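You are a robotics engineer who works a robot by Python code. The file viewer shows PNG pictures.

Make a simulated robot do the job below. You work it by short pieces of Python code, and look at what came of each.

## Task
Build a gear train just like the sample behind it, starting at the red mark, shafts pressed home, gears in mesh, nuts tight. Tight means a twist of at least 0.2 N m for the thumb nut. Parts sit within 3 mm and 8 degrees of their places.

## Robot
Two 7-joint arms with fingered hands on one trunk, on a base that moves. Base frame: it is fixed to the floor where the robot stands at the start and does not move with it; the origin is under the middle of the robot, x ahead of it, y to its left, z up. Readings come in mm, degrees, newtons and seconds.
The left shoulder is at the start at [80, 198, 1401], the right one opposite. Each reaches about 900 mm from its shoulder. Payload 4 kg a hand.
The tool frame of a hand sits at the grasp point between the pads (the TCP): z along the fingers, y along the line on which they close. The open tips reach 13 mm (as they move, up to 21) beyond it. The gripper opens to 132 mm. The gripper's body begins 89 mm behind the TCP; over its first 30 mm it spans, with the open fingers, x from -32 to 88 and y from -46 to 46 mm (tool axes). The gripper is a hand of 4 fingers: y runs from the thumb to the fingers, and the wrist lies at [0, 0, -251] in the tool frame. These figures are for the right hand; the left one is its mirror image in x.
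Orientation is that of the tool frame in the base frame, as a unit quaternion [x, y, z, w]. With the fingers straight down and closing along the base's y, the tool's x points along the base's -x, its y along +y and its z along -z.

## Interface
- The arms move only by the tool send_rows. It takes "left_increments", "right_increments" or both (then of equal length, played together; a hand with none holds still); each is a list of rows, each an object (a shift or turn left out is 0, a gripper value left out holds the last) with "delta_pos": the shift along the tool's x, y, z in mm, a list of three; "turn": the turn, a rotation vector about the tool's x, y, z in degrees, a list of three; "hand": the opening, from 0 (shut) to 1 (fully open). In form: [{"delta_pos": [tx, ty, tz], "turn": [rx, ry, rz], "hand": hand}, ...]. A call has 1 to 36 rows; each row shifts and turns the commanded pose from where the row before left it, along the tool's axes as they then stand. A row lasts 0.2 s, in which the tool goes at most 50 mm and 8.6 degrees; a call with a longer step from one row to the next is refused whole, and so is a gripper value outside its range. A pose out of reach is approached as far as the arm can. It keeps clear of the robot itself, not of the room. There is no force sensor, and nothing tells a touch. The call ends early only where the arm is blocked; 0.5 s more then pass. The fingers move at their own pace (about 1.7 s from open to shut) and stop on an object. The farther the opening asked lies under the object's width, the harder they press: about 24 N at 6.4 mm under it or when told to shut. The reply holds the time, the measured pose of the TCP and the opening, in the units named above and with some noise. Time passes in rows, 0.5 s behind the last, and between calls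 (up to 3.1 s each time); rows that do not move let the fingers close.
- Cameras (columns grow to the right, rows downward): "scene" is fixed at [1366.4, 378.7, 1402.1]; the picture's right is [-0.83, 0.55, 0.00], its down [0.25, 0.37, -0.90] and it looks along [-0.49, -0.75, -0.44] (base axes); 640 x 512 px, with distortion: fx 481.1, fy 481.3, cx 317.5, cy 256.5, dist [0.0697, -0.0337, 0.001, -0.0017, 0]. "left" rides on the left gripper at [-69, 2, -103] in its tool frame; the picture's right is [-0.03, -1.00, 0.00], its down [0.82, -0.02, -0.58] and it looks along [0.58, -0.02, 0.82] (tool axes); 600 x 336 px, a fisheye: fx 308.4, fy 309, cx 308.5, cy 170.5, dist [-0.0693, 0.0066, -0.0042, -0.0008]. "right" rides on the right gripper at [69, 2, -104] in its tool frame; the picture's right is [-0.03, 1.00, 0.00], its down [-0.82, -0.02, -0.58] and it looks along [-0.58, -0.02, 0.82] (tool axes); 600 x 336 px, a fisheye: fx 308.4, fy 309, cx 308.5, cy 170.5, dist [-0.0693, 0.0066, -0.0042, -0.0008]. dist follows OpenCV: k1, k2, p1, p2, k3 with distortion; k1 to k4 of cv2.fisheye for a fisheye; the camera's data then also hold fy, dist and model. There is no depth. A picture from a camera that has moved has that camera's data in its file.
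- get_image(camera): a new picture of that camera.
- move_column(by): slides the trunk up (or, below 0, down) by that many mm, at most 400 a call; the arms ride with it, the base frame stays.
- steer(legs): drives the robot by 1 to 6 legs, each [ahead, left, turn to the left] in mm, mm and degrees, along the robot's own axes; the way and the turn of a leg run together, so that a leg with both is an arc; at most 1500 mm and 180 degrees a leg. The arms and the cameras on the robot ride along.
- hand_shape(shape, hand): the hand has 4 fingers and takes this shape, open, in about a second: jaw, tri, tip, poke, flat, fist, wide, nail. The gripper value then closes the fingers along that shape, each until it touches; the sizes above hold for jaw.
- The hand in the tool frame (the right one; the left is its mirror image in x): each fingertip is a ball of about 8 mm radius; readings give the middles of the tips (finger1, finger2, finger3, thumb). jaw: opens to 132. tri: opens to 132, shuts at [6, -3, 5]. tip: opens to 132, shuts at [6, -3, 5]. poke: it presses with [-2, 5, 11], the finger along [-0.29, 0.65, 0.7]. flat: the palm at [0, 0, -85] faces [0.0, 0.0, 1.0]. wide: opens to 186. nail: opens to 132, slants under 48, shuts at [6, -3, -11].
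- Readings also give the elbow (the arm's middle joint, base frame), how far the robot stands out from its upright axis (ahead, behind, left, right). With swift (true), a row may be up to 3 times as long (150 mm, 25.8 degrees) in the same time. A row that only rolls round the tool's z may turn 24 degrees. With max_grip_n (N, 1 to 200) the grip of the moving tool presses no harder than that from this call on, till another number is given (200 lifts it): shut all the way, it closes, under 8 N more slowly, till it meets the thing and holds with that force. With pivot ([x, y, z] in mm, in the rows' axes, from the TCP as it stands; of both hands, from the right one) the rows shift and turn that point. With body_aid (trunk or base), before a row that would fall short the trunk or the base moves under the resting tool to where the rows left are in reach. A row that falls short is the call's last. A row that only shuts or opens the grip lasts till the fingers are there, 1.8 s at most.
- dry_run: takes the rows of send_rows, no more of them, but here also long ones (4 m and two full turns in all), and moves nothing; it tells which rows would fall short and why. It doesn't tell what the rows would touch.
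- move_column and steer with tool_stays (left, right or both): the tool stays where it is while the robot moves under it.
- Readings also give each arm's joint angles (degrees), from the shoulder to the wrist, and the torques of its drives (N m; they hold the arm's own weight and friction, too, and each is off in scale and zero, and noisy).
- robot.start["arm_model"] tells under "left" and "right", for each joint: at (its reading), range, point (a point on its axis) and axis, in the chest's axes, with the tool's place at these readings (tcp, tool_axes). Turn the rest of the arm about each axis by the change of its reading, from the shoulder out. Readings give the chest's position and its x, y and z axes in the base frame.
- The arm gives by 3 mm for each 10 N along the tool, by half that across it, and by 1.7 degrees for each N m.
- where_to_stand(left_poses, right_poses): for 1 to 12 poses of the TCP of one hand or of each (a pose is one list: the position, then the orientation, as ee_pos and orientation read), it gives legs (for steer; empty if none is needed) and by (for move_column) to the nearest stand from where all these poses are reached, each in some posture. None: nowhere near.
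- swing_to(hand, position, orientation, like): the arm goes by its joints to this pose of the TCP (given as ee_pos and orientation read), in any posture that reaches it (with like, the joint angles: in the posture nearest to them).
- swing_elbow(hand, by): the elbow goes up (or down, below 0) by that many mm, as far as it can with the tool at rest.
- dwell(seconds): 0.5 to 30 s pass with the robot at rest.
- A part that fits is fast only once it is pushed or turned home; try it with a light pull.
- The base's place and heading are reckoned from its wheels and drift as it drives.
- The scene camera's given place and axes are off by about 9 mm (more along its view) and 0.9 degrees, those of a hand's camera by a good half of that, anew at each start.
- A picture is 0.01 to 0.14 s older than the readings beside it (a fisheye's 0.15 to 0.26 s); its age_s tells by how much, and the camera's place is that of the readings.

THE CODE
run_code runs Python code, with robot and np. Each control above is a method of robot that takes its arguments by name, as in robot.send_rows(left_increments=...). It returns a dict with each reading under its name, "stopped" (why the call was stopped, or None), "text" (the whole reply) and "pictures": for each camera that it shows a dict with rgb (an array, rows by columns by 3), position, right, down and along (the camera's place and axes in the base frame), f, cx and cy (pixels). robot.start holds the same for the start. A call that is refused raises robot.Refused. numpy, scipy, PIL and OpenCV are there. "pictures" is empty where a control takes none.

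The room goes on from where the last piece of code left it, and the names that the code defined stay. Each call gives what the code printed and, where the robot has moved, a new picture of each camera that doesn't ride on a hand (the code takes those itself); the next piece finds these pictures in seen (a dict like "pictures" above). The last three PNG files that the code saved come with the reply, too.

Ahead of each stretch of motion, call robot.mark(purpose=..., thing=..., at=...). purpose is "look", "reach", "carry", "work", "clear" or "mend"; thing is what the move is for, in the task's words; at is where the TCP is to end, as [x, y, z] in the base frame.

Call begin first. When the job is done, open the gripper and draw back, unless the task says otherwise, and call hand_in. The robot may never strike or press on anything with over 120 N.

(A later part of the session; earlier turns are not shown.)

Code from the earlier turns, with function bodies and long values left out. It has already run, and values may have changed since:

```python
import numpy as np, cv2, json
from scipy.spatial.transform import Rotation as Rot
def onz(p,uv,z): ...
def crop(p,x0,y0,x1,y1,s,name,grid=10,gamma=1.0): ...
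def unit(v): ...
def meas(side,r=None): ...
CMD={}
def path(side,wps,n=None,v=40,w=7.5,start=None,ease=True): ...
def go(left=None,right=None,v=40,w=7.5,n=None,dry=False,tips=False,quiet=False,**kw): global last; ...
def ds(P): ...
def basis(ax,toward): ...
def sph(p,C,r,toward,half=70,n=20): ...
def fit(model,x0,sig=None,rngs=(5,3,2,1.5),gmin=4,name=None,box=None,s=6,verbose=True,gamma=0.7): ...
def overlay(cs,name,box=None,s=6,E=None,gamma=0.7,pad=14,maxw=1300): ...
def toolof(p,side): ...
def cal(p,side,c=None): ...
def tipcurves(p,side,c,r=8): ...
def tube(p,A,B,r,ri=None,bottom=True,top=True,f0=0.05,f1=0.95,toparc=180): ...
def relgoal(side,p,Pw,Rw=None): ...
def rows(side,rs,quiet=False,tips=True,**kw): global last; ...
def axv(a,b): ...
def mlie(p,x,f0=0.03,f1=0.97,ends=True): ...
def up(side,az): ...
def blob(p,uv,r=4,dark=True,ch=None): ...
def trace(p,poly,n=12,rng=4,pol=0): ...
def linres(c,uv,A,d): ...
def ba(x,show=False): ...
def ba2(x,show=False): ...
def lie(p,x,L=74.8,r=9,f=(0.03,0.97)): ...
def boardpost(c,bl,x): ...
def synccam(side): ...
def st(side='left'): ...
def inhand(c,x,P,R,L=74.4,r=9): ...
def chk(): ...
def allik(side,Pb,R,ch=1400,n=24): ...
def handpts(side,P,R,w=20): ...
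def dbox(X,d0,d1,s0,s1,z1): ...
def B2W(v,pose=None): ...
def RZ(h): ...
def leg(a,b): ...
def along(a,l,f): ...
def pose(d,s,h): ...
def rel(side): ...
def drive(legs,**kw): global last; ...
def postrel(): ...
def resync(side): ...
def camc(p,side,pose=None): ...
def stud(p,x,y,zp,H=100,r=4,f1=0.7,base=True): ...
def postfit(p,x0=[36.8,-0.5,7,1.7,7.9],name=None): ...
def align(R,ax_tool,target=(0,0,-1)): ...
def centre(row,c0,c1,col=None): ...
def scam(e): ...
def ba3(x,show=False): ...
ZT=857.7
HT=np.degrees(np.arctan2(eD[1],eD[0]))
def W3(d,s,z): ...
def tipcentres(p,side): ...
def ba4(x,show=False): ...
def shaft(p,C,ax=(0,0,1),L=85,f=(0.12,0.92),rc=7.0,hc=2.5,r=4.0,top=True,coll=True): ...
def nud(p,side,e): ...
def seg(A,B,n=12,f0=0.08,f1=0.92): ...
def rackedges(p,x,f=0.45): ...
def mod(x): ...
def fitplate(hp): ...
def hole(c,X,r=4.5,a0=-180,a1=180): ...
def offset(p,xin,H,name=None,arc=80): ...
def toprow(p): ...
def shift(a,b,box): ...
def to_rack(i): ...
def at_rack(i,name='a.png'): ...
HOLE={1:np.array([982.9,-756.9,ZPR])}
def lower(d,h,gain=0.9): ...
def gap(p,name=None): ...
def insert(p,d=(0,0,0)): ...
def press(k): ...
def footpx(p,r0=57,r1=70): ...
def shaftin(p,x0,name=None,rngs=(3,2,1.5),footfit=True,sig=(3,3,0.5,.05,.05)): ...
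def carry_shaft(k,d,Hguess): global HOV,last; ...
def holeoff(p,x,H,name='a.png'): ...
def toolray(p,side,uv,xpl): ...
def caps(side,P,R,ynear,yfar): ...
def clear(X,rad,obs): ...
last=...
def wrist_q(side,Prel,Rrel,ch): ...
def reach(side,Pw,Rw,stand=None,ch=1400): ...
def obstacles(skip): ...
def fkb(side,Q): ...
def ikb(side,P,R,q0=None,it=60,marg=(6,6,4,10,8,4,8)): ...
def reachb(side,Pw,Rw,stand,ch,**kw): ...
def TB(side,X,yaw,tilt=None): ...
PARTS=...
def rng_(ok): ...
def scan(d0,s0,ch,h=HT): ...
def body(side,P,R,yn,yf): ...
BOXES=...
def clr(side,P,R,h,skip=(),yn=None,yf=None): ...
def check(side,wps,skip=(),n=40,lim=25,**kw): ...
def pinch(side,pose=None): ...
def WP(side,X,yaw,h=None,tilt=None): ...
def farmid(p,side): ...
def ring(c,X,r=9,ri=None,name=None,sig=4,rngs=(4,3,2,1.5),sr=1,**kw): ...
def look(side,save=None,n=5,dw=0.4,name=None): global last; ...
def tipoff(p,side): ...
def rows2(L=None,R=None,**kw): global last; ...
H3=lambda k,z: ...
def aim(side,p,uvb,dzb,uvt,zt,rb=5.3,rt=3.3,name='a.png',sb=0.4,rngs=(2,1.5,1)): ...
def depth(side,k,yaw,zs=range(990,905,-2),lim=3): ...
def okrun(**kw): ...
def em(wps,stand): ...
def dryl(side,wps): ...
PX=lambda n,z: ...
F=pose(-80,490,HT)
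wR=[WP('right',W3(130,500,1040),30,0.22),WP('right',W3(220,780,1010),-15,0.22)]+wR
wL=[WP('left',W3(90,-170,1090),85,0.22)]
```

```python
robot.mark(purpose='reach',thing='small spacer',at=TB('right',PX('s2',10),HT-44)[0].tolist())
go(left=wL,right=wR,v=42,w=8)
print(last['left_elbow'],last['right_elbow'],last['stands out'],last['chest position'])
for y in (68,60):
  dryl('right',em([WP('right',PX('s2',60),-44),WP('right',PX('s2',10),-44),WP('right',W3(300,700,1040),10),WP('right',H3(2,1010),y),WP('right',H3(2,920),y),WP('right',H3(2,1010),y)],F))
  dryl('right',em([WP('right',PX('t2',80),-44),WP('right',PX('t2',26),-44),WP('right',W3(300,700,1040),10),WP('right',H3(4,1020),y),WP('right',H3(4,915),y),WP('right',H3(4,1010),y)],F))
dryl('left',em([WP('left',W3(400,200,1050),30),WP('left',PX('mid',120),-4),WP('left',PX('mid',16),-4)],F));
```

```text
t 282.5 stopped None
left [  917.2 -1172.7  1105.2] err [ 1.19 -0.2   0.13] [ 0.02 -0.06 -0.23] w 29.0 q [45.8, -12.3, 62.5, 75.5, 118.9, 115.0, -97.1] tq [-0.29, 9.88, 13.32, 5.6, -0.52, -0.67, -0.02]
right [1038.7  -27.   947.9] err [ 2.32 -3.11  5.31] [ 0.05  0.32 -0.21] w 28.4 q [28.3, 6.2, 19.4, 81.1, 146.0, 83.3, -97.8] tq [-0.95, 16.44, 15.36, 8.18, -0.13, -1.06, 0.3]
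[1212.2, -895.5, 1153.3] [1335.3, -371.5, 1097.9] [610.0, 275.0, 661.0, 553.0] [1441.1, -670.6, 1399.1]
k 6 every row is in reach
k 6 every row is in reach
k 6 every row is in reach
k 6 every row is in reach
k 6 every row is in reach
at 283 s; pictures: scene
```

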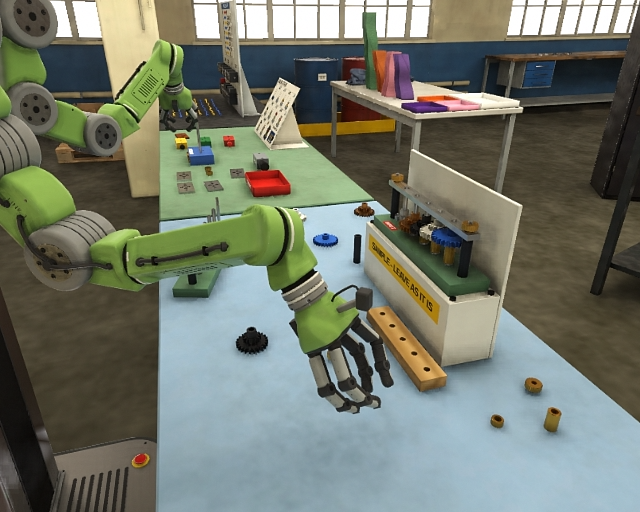

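```python
def goto(stand):
    drive([leg(last['robot x, y, heading'],stand)])
goto(F)
pR=look('right','R.png')
print(CMD['right'][0]-meas('right')[0],CMD['left'][0]-meas('left')[0],last['chest position'])
```

```text
stopped None pose 1266.3 -577.6 164.0 ds [-80.79 488.09] t 284.9
[-3.66  2.38 -5.71] [-1.32 -2.33  0.57] [1264.2, -580.2, 1399.8]
at 285 s; pictures: scene, R.png
```

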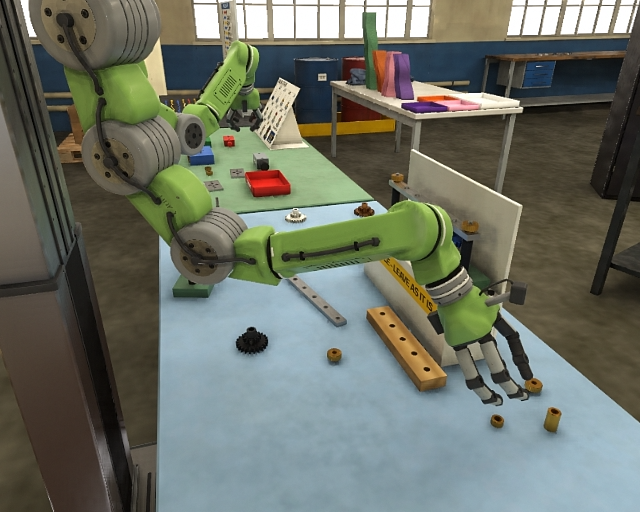

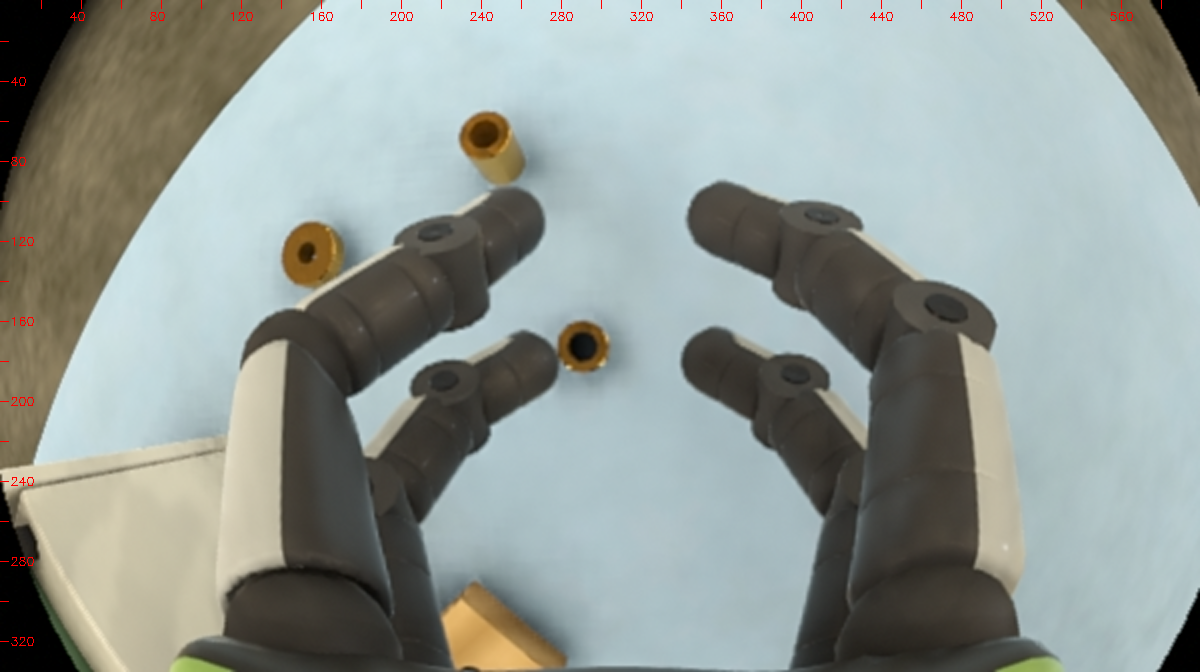

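```python
def resync(side,n=6):
    o=[toolof(robot.get_image(camera=side)['pictures'][side],side) for i in range(n)]
    Ps=np.array([a for a,b in o]); print('resync',side,Ps.mean(0)-CMD[side][0],'sd',Ps.std(0),'rot',np.degrees((Rot.from_matrix([b for a,b in o]).mean()*Rot.from_matrix(CMD[side][1]).inv()).as_rotvec()))
    CMD[side]=(Ps.mean(0),CMD[side][1]); 
resync('right'); pR['cmd']=CMD['right']; c=camc(pR,'right')
x=ring(c,onz(c,(291,172.5),ZT+12),9,None,'a.png',s=10); S2=np.r_[x[:2],ZT]; print(ds(S2))
X=onz(c,(242,66),ZT+34); print('t2',ds(X),ds(onz(c,(251,81),ZT+2)),'nut2',ds(onz(c,(153,126),ZT+13)))
x=fit(lambda x:tube(c,[x[0],x[1],ZT+2],[x[0],x[1],ZT+2+x[2]],9,ri=5.4),[X[0],X[1],32],[5,5,3],name='b.png'); T2=np.r_[x[:2],ZT]
wR=[WP('right',S2+[0,0,40],-44),WP('right',S2+[0,0,17],-44)]
go(right=wR,v=22)
pR=look('right'); c=camc(pR,'right'); x=ring(c,S2+[0,0,12],9,None,'c.png',s=8,box=(250,150,370,220)); print('off',x[:2]-pinch('right')[:2],tipoff(pR,'right')); st('right')
```

```text
resync right [ 1.1  -1.8   6.32] sd [0. 0. 0.] rot [ 0.19  0.29 -0.12]
fit [849.64  51.1    8.59] sd [0.15 0.14 0.1 ] rms 0.32
[493.58 976.94]
t2 [ 564.9  1003.86] [ 564.93 1003.76] nut2 [595.18 926.12]
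fit [788.11  96.49  29.95] sd [0.22 0.15 0.58] rms 0.32
t 286.8 stopped None
right [845.7  62.1 889.4] err [ 1.39  1.21 -0.19] [0.18 0.33 0.01] w 28.4 q [26.8, 10.2, 12.9, 72.7, 148.6, 70.5, -89.4] tq [-0.64, 17.05, 15.7, 8.28, -0.11, -1.05, 0.25]
fit [851.1   50.02   8.86] sd [0.1  0.11 0.11] rms 0.33
off [ 1.45 -1.08] [-0.08  0.35 -0.06]
t 287.3 cam-tool [847.09  61.12 890.62] rd-cmd [1.59 1.11 0.11] tq [-0.81, 17.91, 15.54, 7.82] w 28.4 tipz [5.0, 5.4, 5.5, 5.0] ch 1399.8
at 287 s; pictures: scene, a.png, b.png, c.png
```

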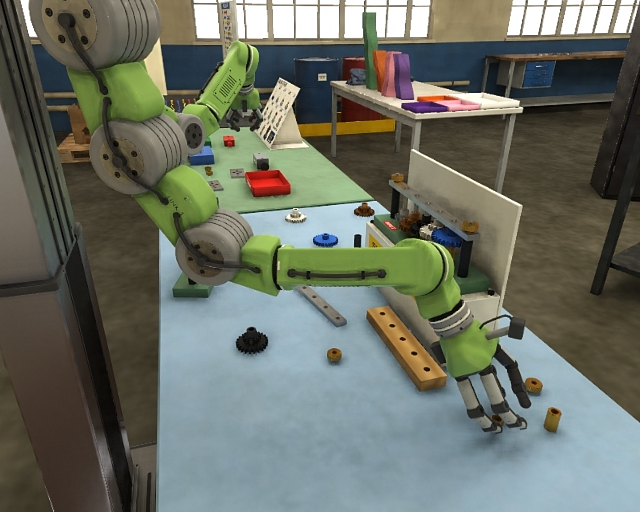

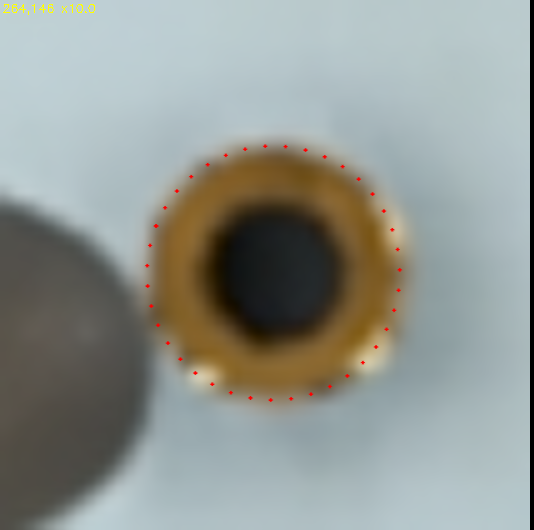

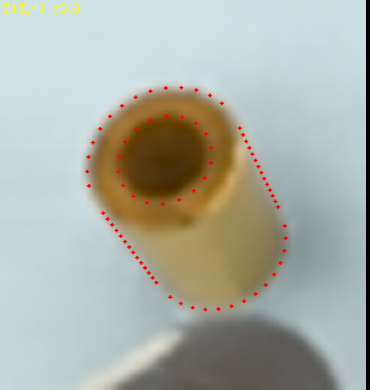

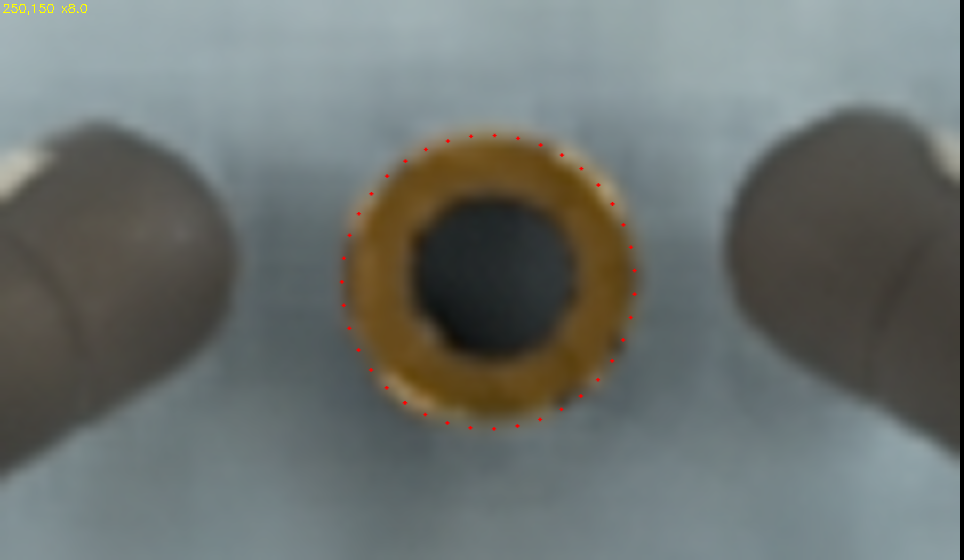

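```python
rows('right',[([1.4,-1.05,-2.5],None),([0,0,-2],None)],tips=False)
pR=look('right'); c=camc(pR,'right'); x=ring(c,np.r_[x[:2],ZT+12],9,None,'c.png',s=8,box=(250,150,370,220)); print('off',x[:2]-pinch('right')[:2],tipoff(pR,'right')); st('right')
```

```text
t 288.0 stopped None
right [847.2  59.9 886. ] err [1.49 0.06 0.91] [ 0.22  0.18 -0.04] w 28.3 q [26.8, 9.9, 12.7, 72.7, 148.7, 69.8, -89.1] tq [-1.16, 16.61, 13.92, 6.79, -0.05, -0.51, 0.3]
fit [851.5   50.55   8.56] sd [0.09 0.12 0.08] rms 0.34
off [0.46 0.5 ] [-0.11  0.42 -0.09]
t 288.5 cam-tool [846.81  59.73 886.62] rd-cmd [ 1.29 -0.04  0.81] tq [-0.99, 15.87, 13.72, 6.72] w 28.3 tipz [5.0, 5.4, 5.5, 5.0] ch 1399.8
at 288 s; pictures: scene, c.png
```

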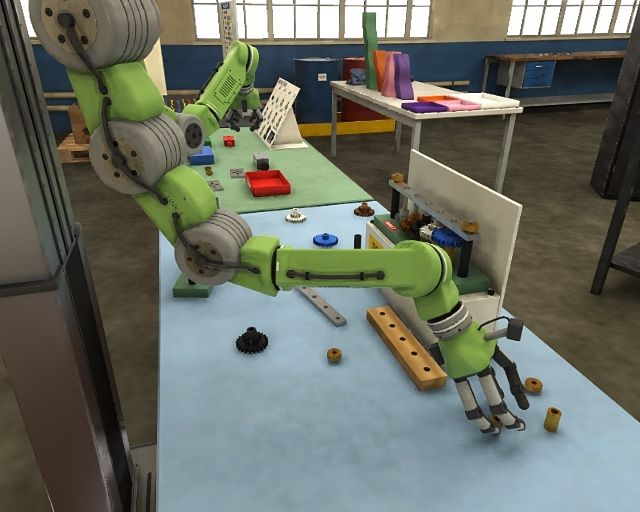

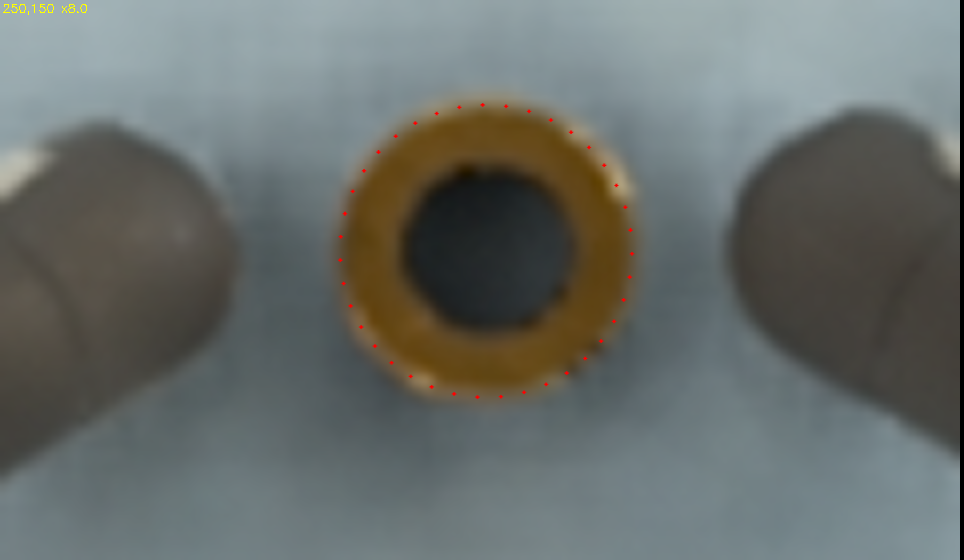

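```python
rows('right',[(None,0.0),(None,None),(None,None)],max_grip_n=5)
robot.mark(purpose='carry',thing='small spacer',at=TB('right',H3(2,920),HT+68)[0].tolist())
rows('right',[([0,0,z],None) for z in (3,6,8,10)])
pR=look('right',dw=0); crop(pR,240,140,370,230,7,'b.png',gamma=0.7)
```

```text
t 290.2 stopped None
right [847.3  59.6 885.5] err [ 1.59 -0.24  0.41] [ 0.24  0.29 -0.12] w 4.6 q [26.8, 9.9, 12.7, 72.7, 148.8, 69.8, -89.1] tq [-0.67, 14.79, 13.58, 6.89, 0.0, -0.38, 0.24]
  tips tip [[17.8, 7.0, 3.6], [-17.9, 14.9, 4.6], [-17.5, -14.0, 4.2], [17.8, -6.7, 4.0]]
t 291.4 stopped None
right [847.3  58.6 911.7] err [ 1.59 -1.24 -0.39] [ 0.24  0.29 -0.12] w 4.2 q [26.7, 8.6, 15.6, 75.8, 147.3, 75.4, -92.0] tq [-0.77, 18.32, 15.5, 7.67, -0.2, -0.9, 0.25]
  tips tip [[17.8, 7.0, 3.6], [-17.9, 14.9, 4.6], [-17.5, -13.9, 4.8], [17.8, -6.7, 4.0]]
at 291 s; pictures: scene, b.png
```

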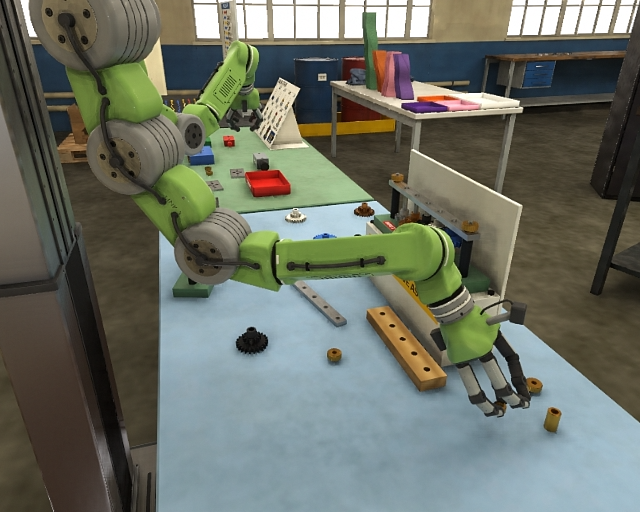

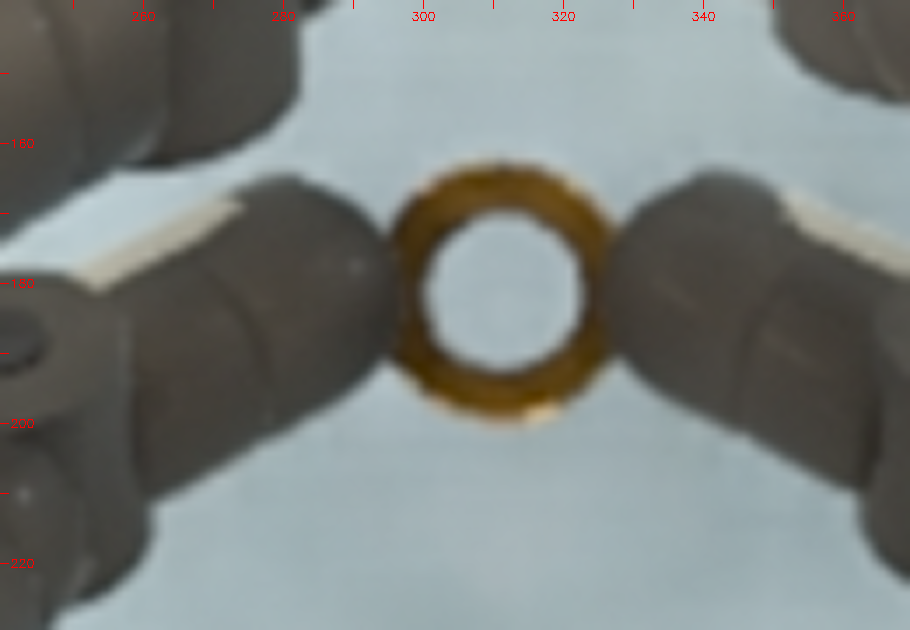

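```python
wR=[WP('right',W3(420,930,950),-36),WP('right',W3(280,700,1020),5),WP('right',W3(160,400,1030),52),WP('right',H3(2,1002),68)]
check('right',wR,yn=6,yf=15)
if okrun(right=wR,v=38):
    go(right=wR,v=38); pR=look('right','R.png'); crop(pR,270,145,350,220,10,'a.png',gamma=0.8)
else: print(okrun.why)
```

```text
right clear {}
right hand would fall short: row 11, 12, 13, 14, 15, 16 (row 11: the arm would meet the robot's body; short by 39.0 mm and 6.0 degrees; another posture of the arm reaches the last pose; with body_aid the robot looks for a place from which the rows are in reach)
at 291 s; pictures: scene
```

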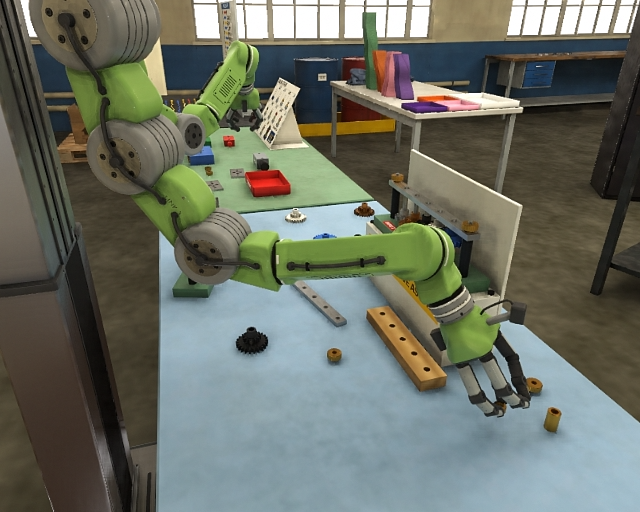

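```python
def mincl(side,wps,skip=(),n=30,**kw):
    pa=path(side,wps); t=np.linspace(0,pa['T'][-1],n); P=pa['fp'](t); R=pa['fr'](t).as_matrix(); H=np.interp(t,pa['T'],pa['H'])
    return min(min(clr(side,P[i],R[i],H[i],skip,**kw).values()) for i in range(n))
for a,b in (((330,700,980,10),(250,420,1010,52)),((360,700,960,15),(280,420,1000,55)),((380,750,950,0),(320,450,990,45)),((300,700,1000,10),(200,420,1005,45))):
    wR=[WP('right',W3(430,930,935),-36),WP('right',W3(*a[:3]),a[3]),WP('right',W3(*b[:3]),b[3]),WP('right',H3(2,1002),68)]
    ok=okrun(right=wR,v=38); print(a,b,ok,'' if ok else okrun.why[:200],mincl('right',wR,yn=6,yf=15))
```

```text
(330, 700, 980, 10) (250, 420, 1010, 52) True  26.9
(360, 700, 960, 15) (280, 420, 1000, 55) False right hand would fall short: row 9, 10 (row 9: joint 5 at its end (1 is at the shoulder); short by 10.0 mm and 2.0 degrees; another posture of the arm reaches the last pose; with body_aid the robot lo 26.9
(380, 750, 950, 0) (320, 450, 990, 45) True  26.9
(300, 700, 1000, 10) (200, 420, 1005, 45) False right hand would fall short: row 11, 12, 13, 14, 15, 16, 17, 18 (row 11: the arm would meet the robot's body; short by 38.0 mm and 6.0 degrees; another posture of the arm reaches the last pose; with b 26.9
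at 291 s; pictures: scene
```

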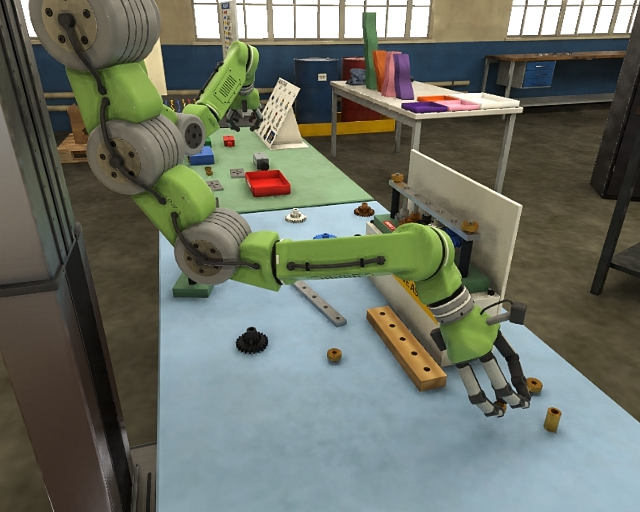

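```python
wR=[WP('right',W3(430,930,935),-36),WP('right',W3(330,700,980),10),WP('right',W3(250,420,1010),52),WP('right',H3(2,1002),68)]
go(right=wR,v=38); print(last['right_elbow'],last['chest position']); pR=look('right','R.png'); crop(pR,270,145,350,220,10,'a.png',gamma=0.8)
```

```text
t 297.4 stopped None
right [1003.8 -724.9 1013.3] err [ 1.28 -0.58 -3.59] [0.21 0.42 0.01] w 4.3 q [-74.6, -23.3, 33.4, 111.9, 143.7, 102.3, -116.4] tq [-0.41, 8.04, 12.96, 7.8, -0.01, -1.03, 0.24]
[1246.7, -368.3, 1082.7] [1266.2, -580.7, 1395.4]
at 298 s; pictures: scene, R.png, a.png
```

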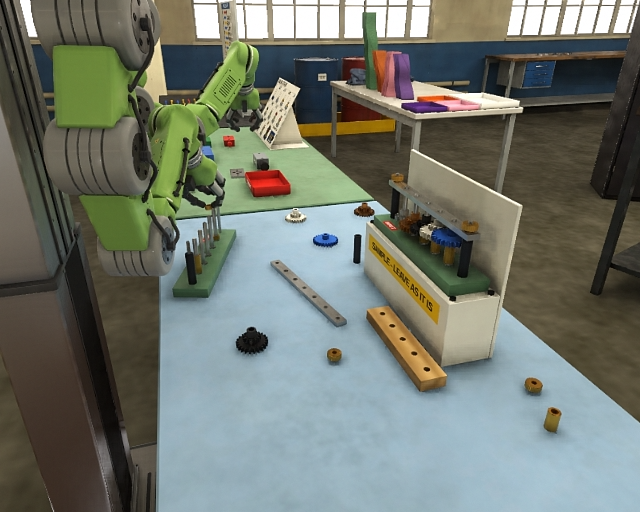

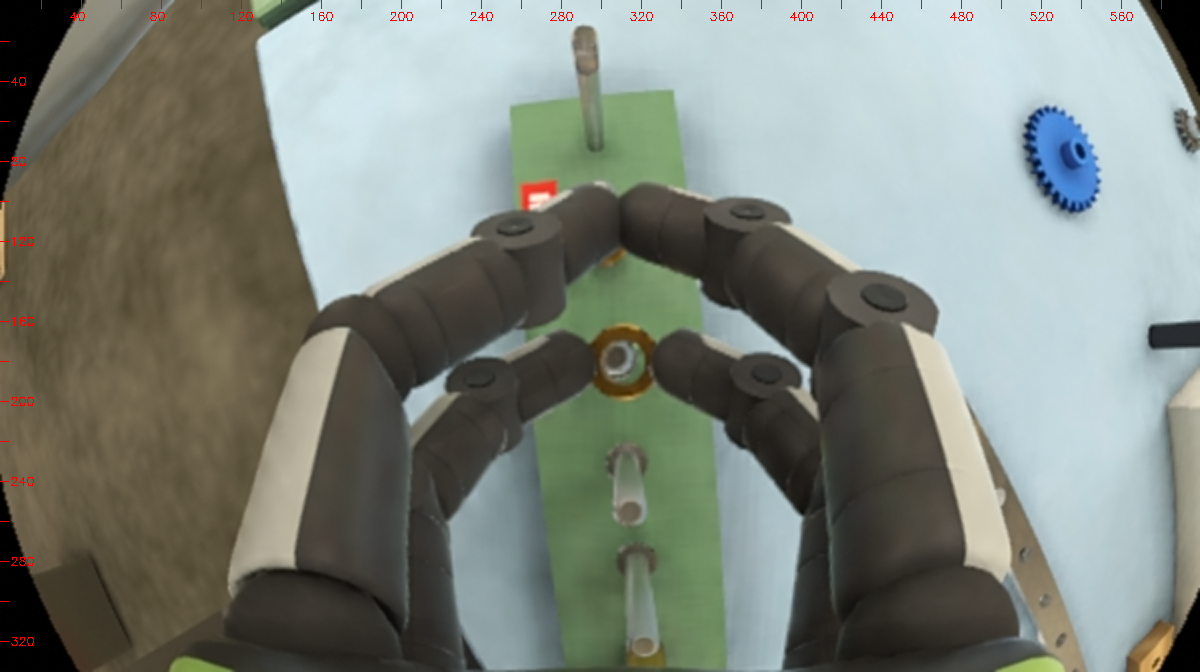

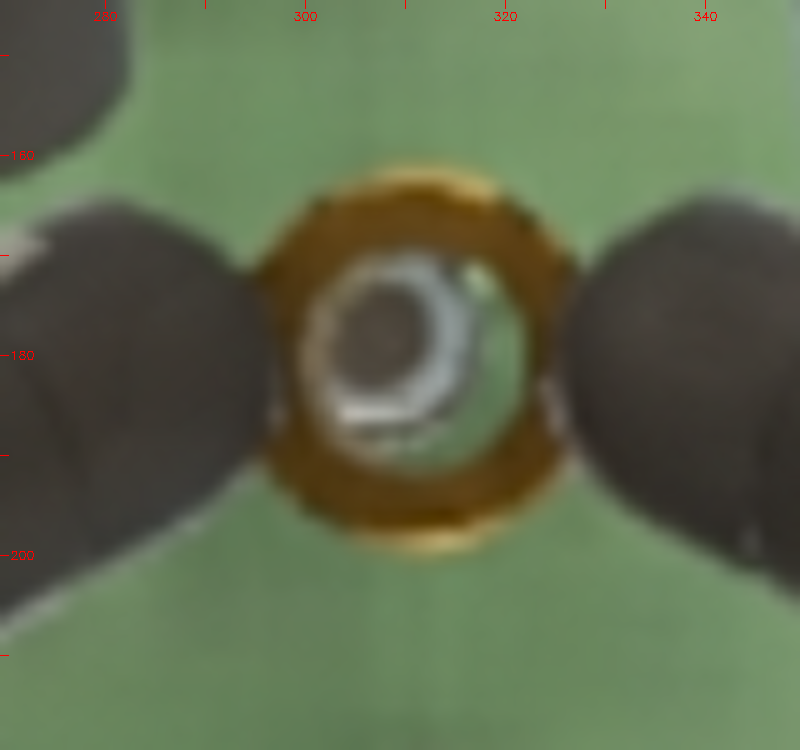

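```python
d=aim('right',pR,(311,180.7),9,(307.2,178.2),973,name='b.png')
rows('right',[([*(d*0.7),-5],None),([*(d*0.3),-6],None),([0,0,-3],None)],tips=False)
pR=look('right'); crop(pR,270,145,350,220,10,'a.png',gamma=0.8)
```

```text
fit [1008.68 -715.47    5.54 1009.7  -718.35    3.53] sd [0.12 0.1  0.08 0.16 0.13 0.1 ] rms 0.29
shift [ 1.02 -2.88] top [1009.7  -718.35] bore-pinch [-0.92  0.23]
t 298.7 stopped None
right [1004.2 -727.2  998.2] err [ 0.66  0.   -4.69] [ 0.18  0.41 -0.09] w 4.3 q [-75.0, -23.2, 31.4, 110.1, 145.5, 97.5, -113.5] tq [-1.06, 8.48, 12.76, 7.5, -0.01, -0.99, 0.27]
at 299 s; pictures: scene, b.png, a.png
```

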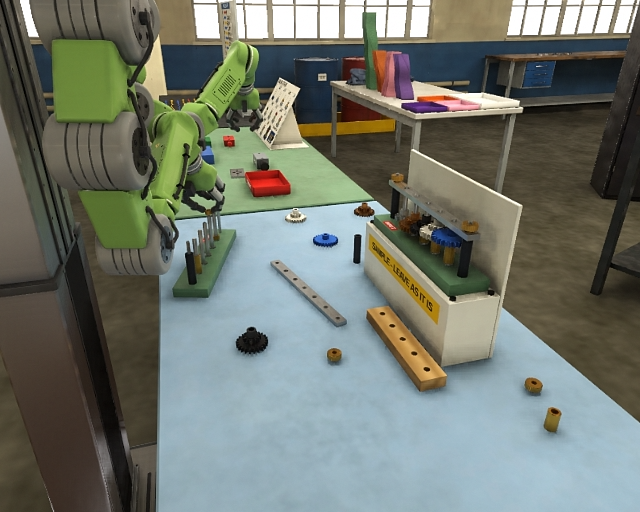

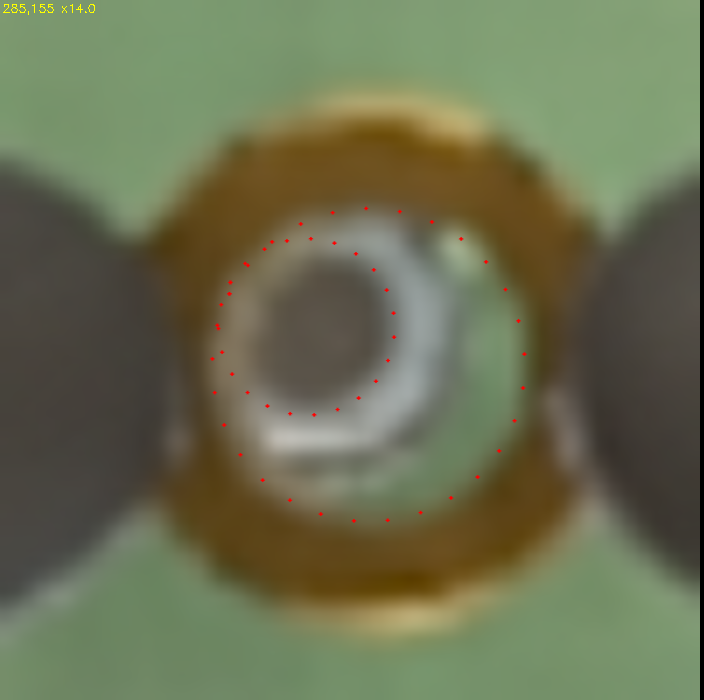

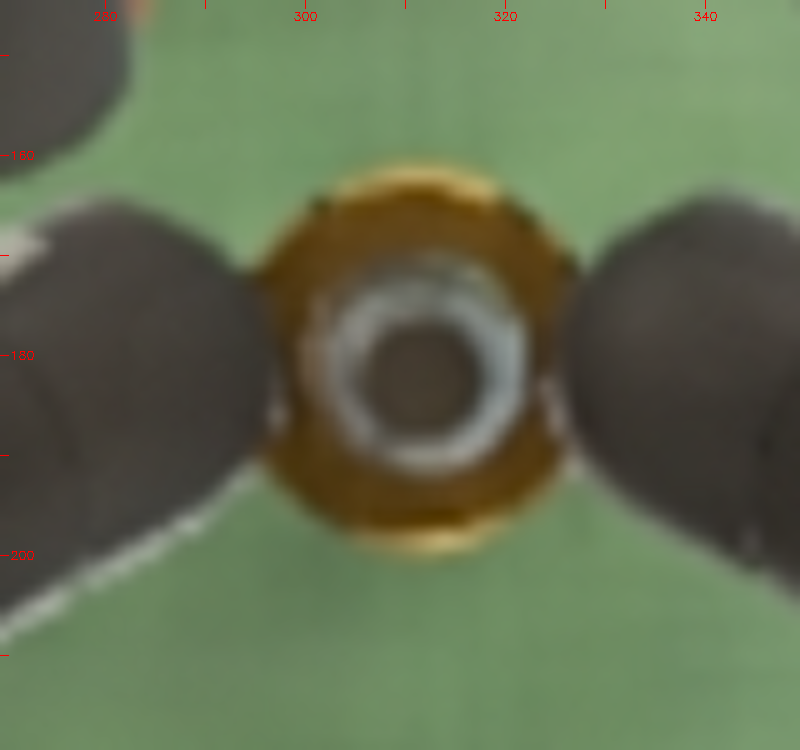

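```python
def aimpx(side,p,uvb,dzb,uvt,zt):
    c=camc(p,side); zb=pinch(side,p['cmd'])[2]-dzb; d=(onz(c,uvt,zt)-onz(c,uvb,zb))[:2]; print('shift',d); return d
d=aimpx('right',pR,(311,180.8),9,(311.6,182.2),975)
rows('right',[([*(d*0.9),-3],None)]+[([0,0,-z],None) for z in (5,6,8,12,13,10,5)],tips=False)
pR=look('right','R.png',dw=0)
```

```text
shift [0.22 0.72]
t 301.2 stopped None
right [1005.8 -726.7  936. ] err [ 2.06 -0.15 -4.89] [ 0.18  0.41 -0.09] w 4.3 q [-75.1, -22.6, 24.2, 105.7, 151.0, 83.3, -106.8] tq [-0.98, 8.32, 12.18, 7.58, -0.12, -0.97, 0.28]
at 301 s; pictures: scene, R.png
```

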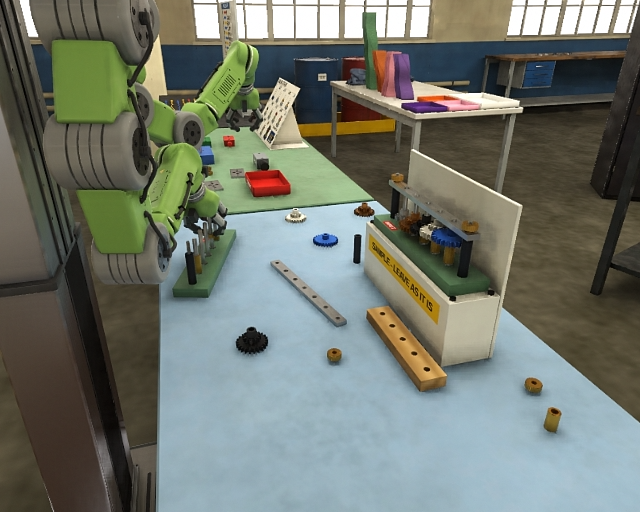

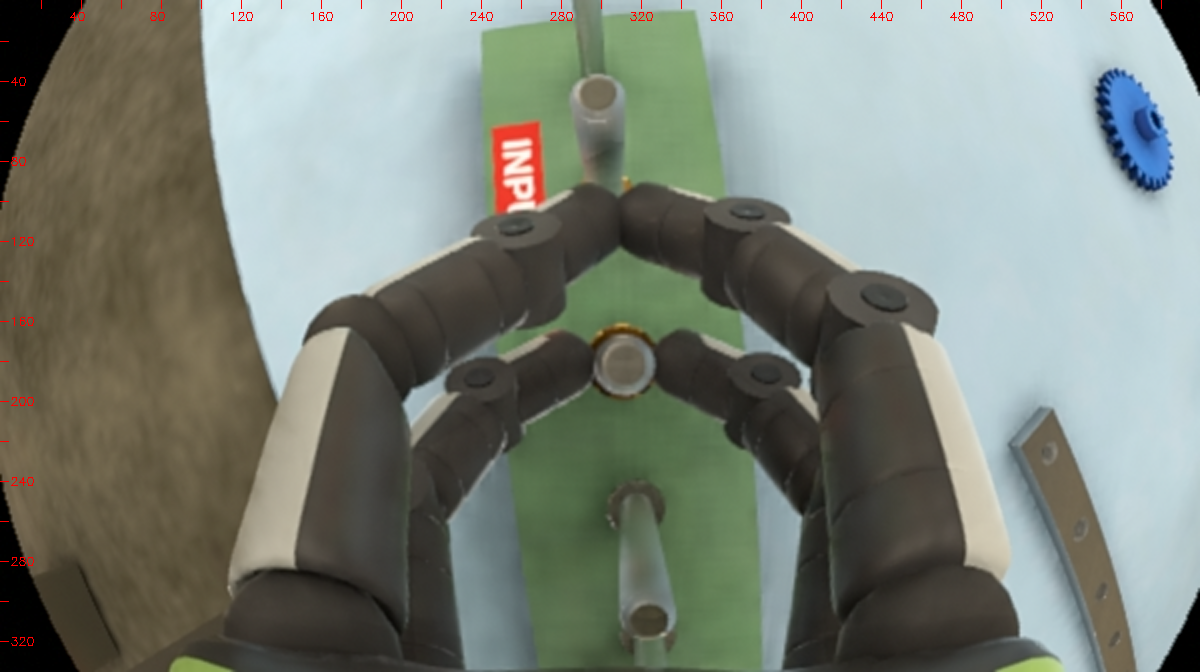

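```python
def adjust(side,dp,rv):
    P,R=CMD[side]; CMD[side]=(P+np.array(dp,float),Rot.from_rotvec(np.radians(rv)).as_matrix()@R)
def shiftholes(d):
    for k in HOLE: HOLE[k]=HOLE[k]+np.r_[d,0]
adjust('right',[1.3,-0.2,-4.7],[0.2,0.37,-0.06]); shiftholes(pinch('right')[:2]-HOLE[2][:2]); print(HOLE[2])
ZT=862.5; BOXES['table']=(0,700,0,1300,ZT)
T2=np.array([790.5,95.5,ZT])
robot.mark(purpose='clear',thing='small spacer',at=(CMD['right'][0]+[0,0,75]).tolist())
rows('right',[(None,0.2),([0,0,12],None),([0,0,25],None),([0,0,25],None),([0,0,15],None)],quiet=True)
pR=look('right','R.png',dw=0)
wR=[WP('right',W3(250,420,1012),52,0.22),WP('right',W3(335,700,985),10),WP('right',W3(430,935,960),-34),WP('right',T2+[0,0,62],-42)]
check('right',wR); ok=okrun(right=wR+[WP('right',T2+[0,0,24],-42)],v=42); print(ok or okrun.why)
if ok:
    robot.mark(purpose='reach',thing='spacer',at=wR[-1][0].tolist()); go(right=wR,v=42); pR=look('right','R2.png')
```

```text
[1012.03 -718.09  879.  ]
right clear {2: (24.7, 1)}
True
t 309.1 stopped None
right [785.6 105.7 939.6] err [0.78 0.6  0.21] [ 0.17 -0.21  0.13] w 27.4 q [26.4, 24.6, 14.0, 58.2, 149.3, 71.7, -92.2] tq [-1.07, 22.96, 16.88, 7.63, -0.17, -1.07, 0.27]
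at 310 s; pictures: scene, R.png, R2.png
```

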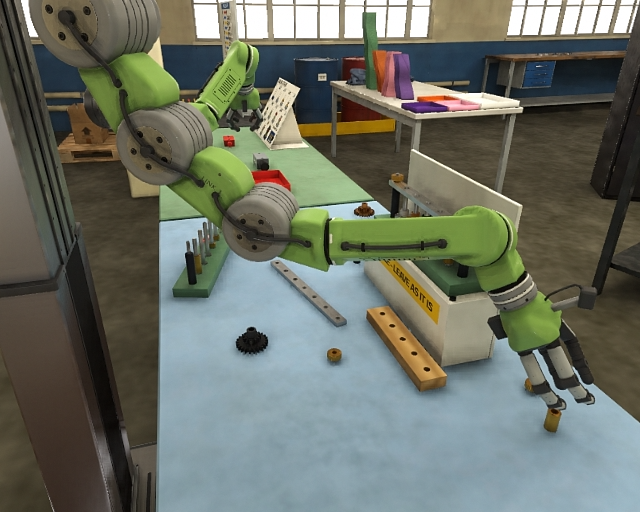

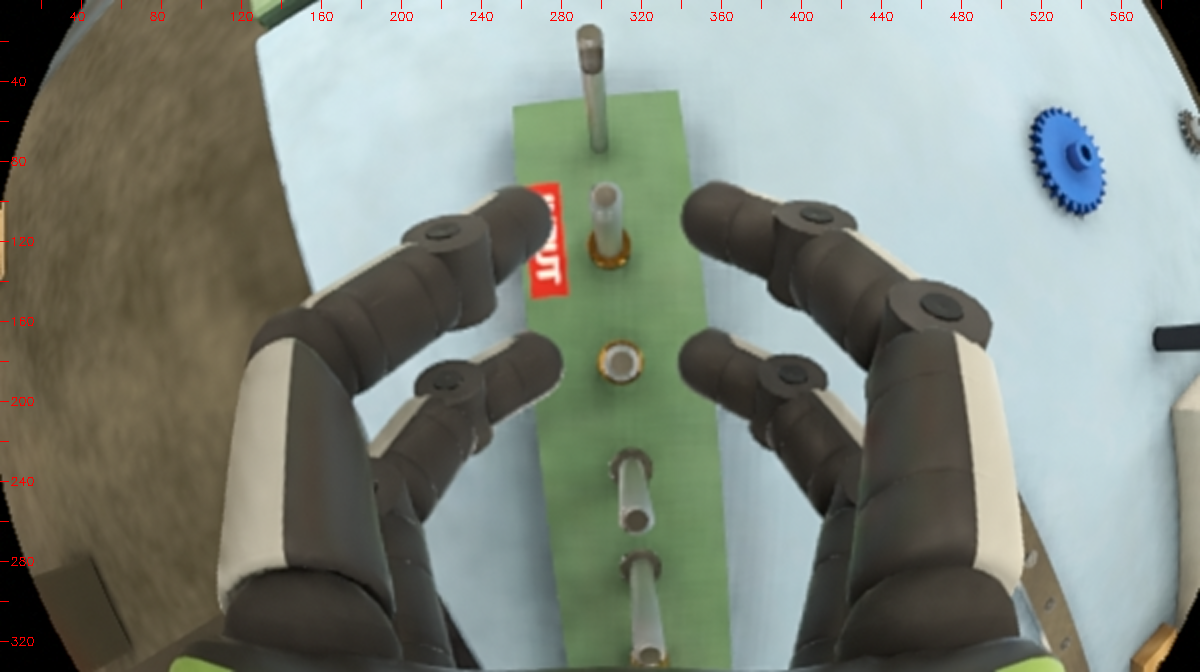

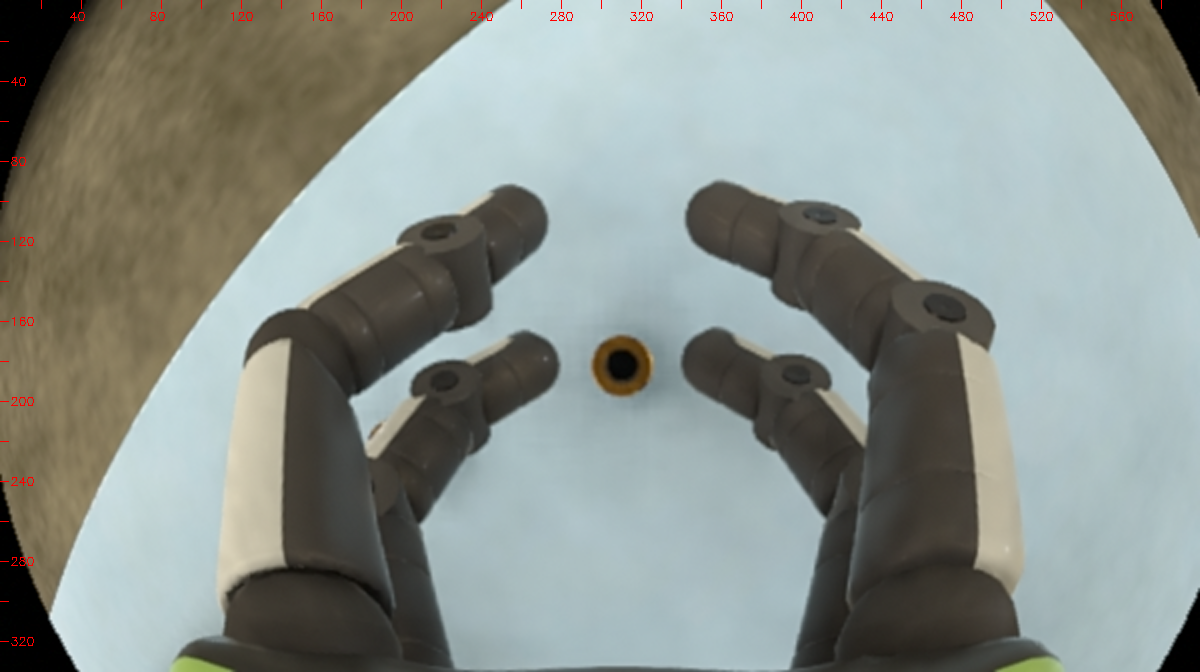

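```python
def down(side,p,uv,ztop,zp,yaw,r=9,v=18,name='c.png'):
    c=camc(p,side); x=ring(c,onz(c,uv,ztop),r,None,None); X=np.r_[x[:2],zp]; z0=pinch(side)[2]
    go(**{side:[WP(side,np.r_[x[:2],min(z0-3,ztop+12)],yaw),WP(side,X,yaw)]},v=v)
    q=look(side); c=camc(q,side); x=ring(c,np.r_[x[:2],ztop],r,None,name,s=7,box=(240,140,370,230)); off=x[:2]-pinch(side)[:2]
    R=CMD[side][1]; f=unit(np.r_[R[:2,2],0])[:2]; print('off',off,'fwd %.2f lat %.2f'%(off@f,off@R[:2,1]),'tipoff',tipoff(q,side)); return q,off
pR,off=down('right',pR,(311,182.5),ZT+32,ZT+24,-42)
```

```text
fit [791.26  95.23   8.43] sd [0.12 0.12 0.08] rms 0.28
t 311.2 stopped None
right [785.9 105.7 901.7] err [0.32 0.87 0.31] [ 0.17 -0.21  0.13] w 27.4 q [26.4, 26.6, 9.8, 53.7, 151.1, 63.6, -88.1] tq [-0.7, 22.75, 16.92, 7.93, -0.15, -0.93, 0.25]
fit [790.81  95.18   8.3 ] sd [0.09 0.09 0.07] rms 0.30
off [-0.45 -0.05] fwd 0.20 lat -0.41 tipoff [-0.19  0.43 -0.14]
at 312 s; pictures: scene, c.png
```

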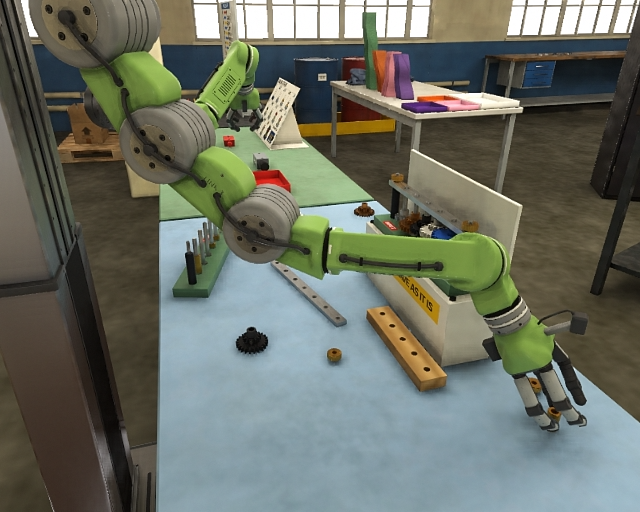

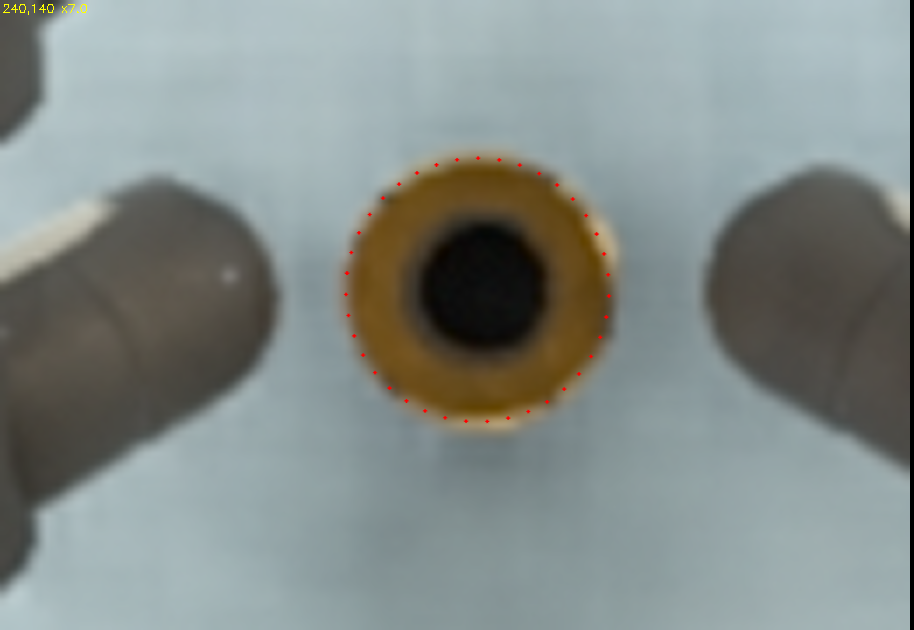

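```python
Rm=CMD['right'][1]
rows('right',[(-0.7*Rm[:,1]+[0,0,-1.5],None),(None,0.0),(None,None),(None,None)],max_grip_n=5)
robot.mark(purpose='carry',thing='spacer',at=TB('right',H3(4,920),HT+68)[0].tolist())
rows('right',[([0,0,z],None) for z in (3,6,8,10)],quiet=True)
pR=look('right',dw=0); crop(pR,240,140,370,230,7,'b.png',gamma=0.7)
for y in (70,68,65):
  for b in ((250,440,1020,52),(260,460,1015,50),(280,440,1020,45)):
    wR=[WP('right',W3(440,945,950),-34),WP('right',W3(335,700,990),10),WP('right',W3(*b[:3]),b[3]),WP('right',H3(4,1015),y)]
    ok=okrun(right=wR+[WP('right',H3(4,915),y)],v=38); print(y,b,ok or okrun.why[:150])
    if ok: break
  if ok: break
check('right',wR,yn=6,yf=15); check('right',wR+[WP('right',H3(4,915),y)],skip=(4,),yn=6,yf=15,n=80)
```

```text
t 313.5 stopped None
right [786.5 106.4 900. ] err [1.51 1.94 0.11] [ 0.17 -0.21  0.13] w 0.4 q [26.4, 26.7, 9.7, 53.5, 151.2, 63.4, -87.9] tq [-1.07, 22.83, 17.03, 8.1, -0.19, -1.14, 0.27]
  tips tip [[18.0, 7.9, 4.9], [-18.8, 14.7, 4.9], [-18.1, -14.2, 5.2], [18.8, -2.9, 5.1]]
70 (250, 440, 1020, 52) True
right clear {}
right clear {3: (3.2, 78), 5: (16.1, 79), 'B': (16.6, 79)}
at 315 s; pictures: scene, b.png
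```

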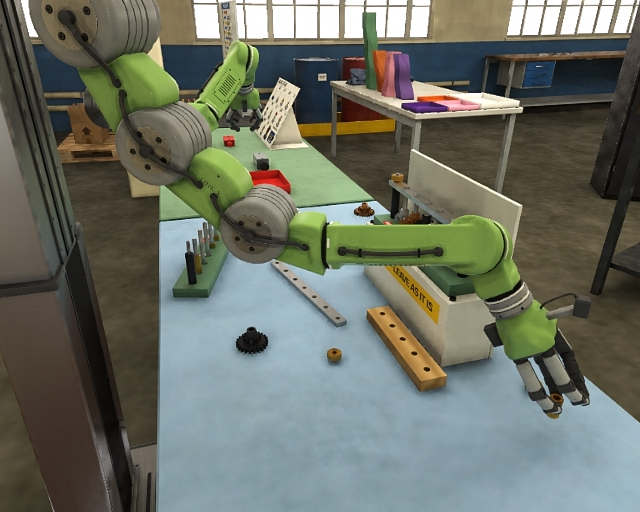

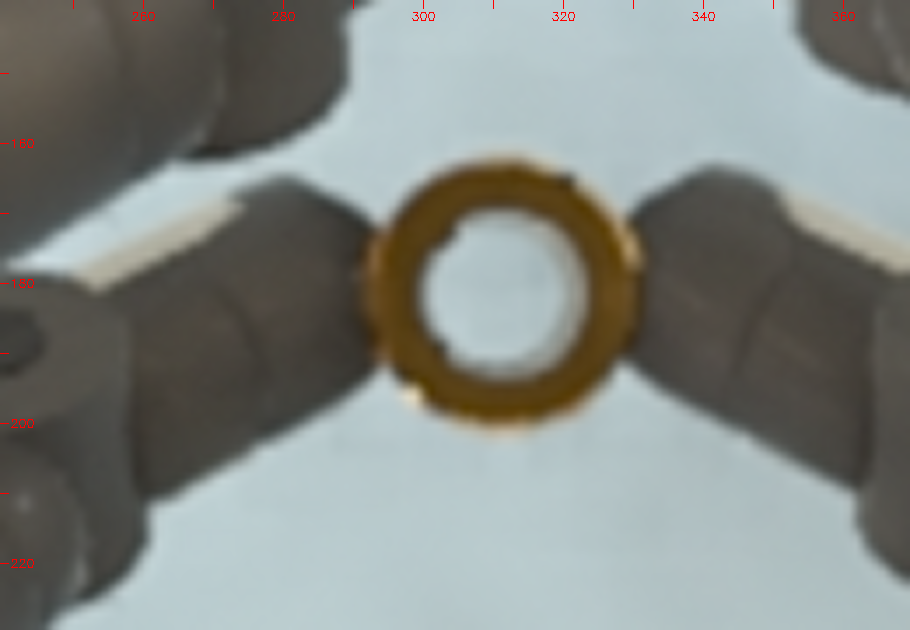

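```python
go(right=wR,v=38); print(last['right_elbow'],last['chest position']); pR=look('right','R.png'); crop(pR,270,145,350,220,10,'a.png',gamma=0.8)
```

```text
t 317.7 stopped stopped in row 13 (right hand): the arm was blocked; the commanded pose is now the measured one
right [ 913.1 -230.9 1003.1] err [-141.96  422.15  -26.79] [  0.41   0.11 -64.6 ] w 0.1 q [14.7, -37.6, 33.9, 120.9, 161.9, 98.0, -138.0] tq [-1.17, 4.31, 11.36, 7.62, 0.1, -0.79, 0.28]
t: 317.7
left_ee_pos: [742.4, -1083.7, 1104.6]
left_orientation: [0.78, 0.534, -0.27, 0.185]
left_width: 29.0
left_shape: tri
left_fingertips: [[-17.4, 23.1, 5.2], [17.9, 21.4, 4.8], [18.0, -22.6, 5.1], [-18.0, -21.9, 5.0]]
left_joint angles: [45.6, -14.2, 65.8, 72.5, 119.9, 113.0, -95.4]
left_joint torques: [0.13, 9.76, 13.45, 6.05, -0.46, -0.69, -0.02]
left_elbow: [1037.1, -803.5, 1162.1]
right_ee_pos: [913.1, -230.9, 1003.1]
right_orientation: [0.087, 0.944, 0.033, -0.318]
right_width: 0.1
right_shape: tip
right_fingertips: [[18.0, 7.9, 4.9], [-18.8, 14.7, 4.9], [-18.7, -12.7, 4.5], [18.8, -2.9, 5.1]]
right_joint angles: [14.7, -37.6, 33.9, 120.9, 161.9, 98.0, -138.0]
right_joint torques: [-1.17, 4.31, 11.36, 7.62, 0.1, -0.79, 0.28]
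right_elbow: [1311.9, -409.9, 1098.0]
right joints allow a turn about the tool's z of: [310.0, -30.0]
trunk travel left (down, up): [-809.0, 31.0]
robot x, y, heading: [1266.5, -577.7, 164.0]
stands out: [468.0, 275.0, 661.0, 310.0]
chest position: [1264.7, -580.6, 1401.3]
chest axes: [[-0.9613, 0.2755, -0.0016], [-0.2755, -0.9613, -0.0004], [-0.0016, 0.0001, 1.0]]
stopped in row 13 (right hand): the arm was blocked; the commanded pose is now the measured one
[1311.9, -409.9, 1098.0] [1264.7, -580.6, 1401.3]
at 318 s; pictures: scene, R.png, a.png
```

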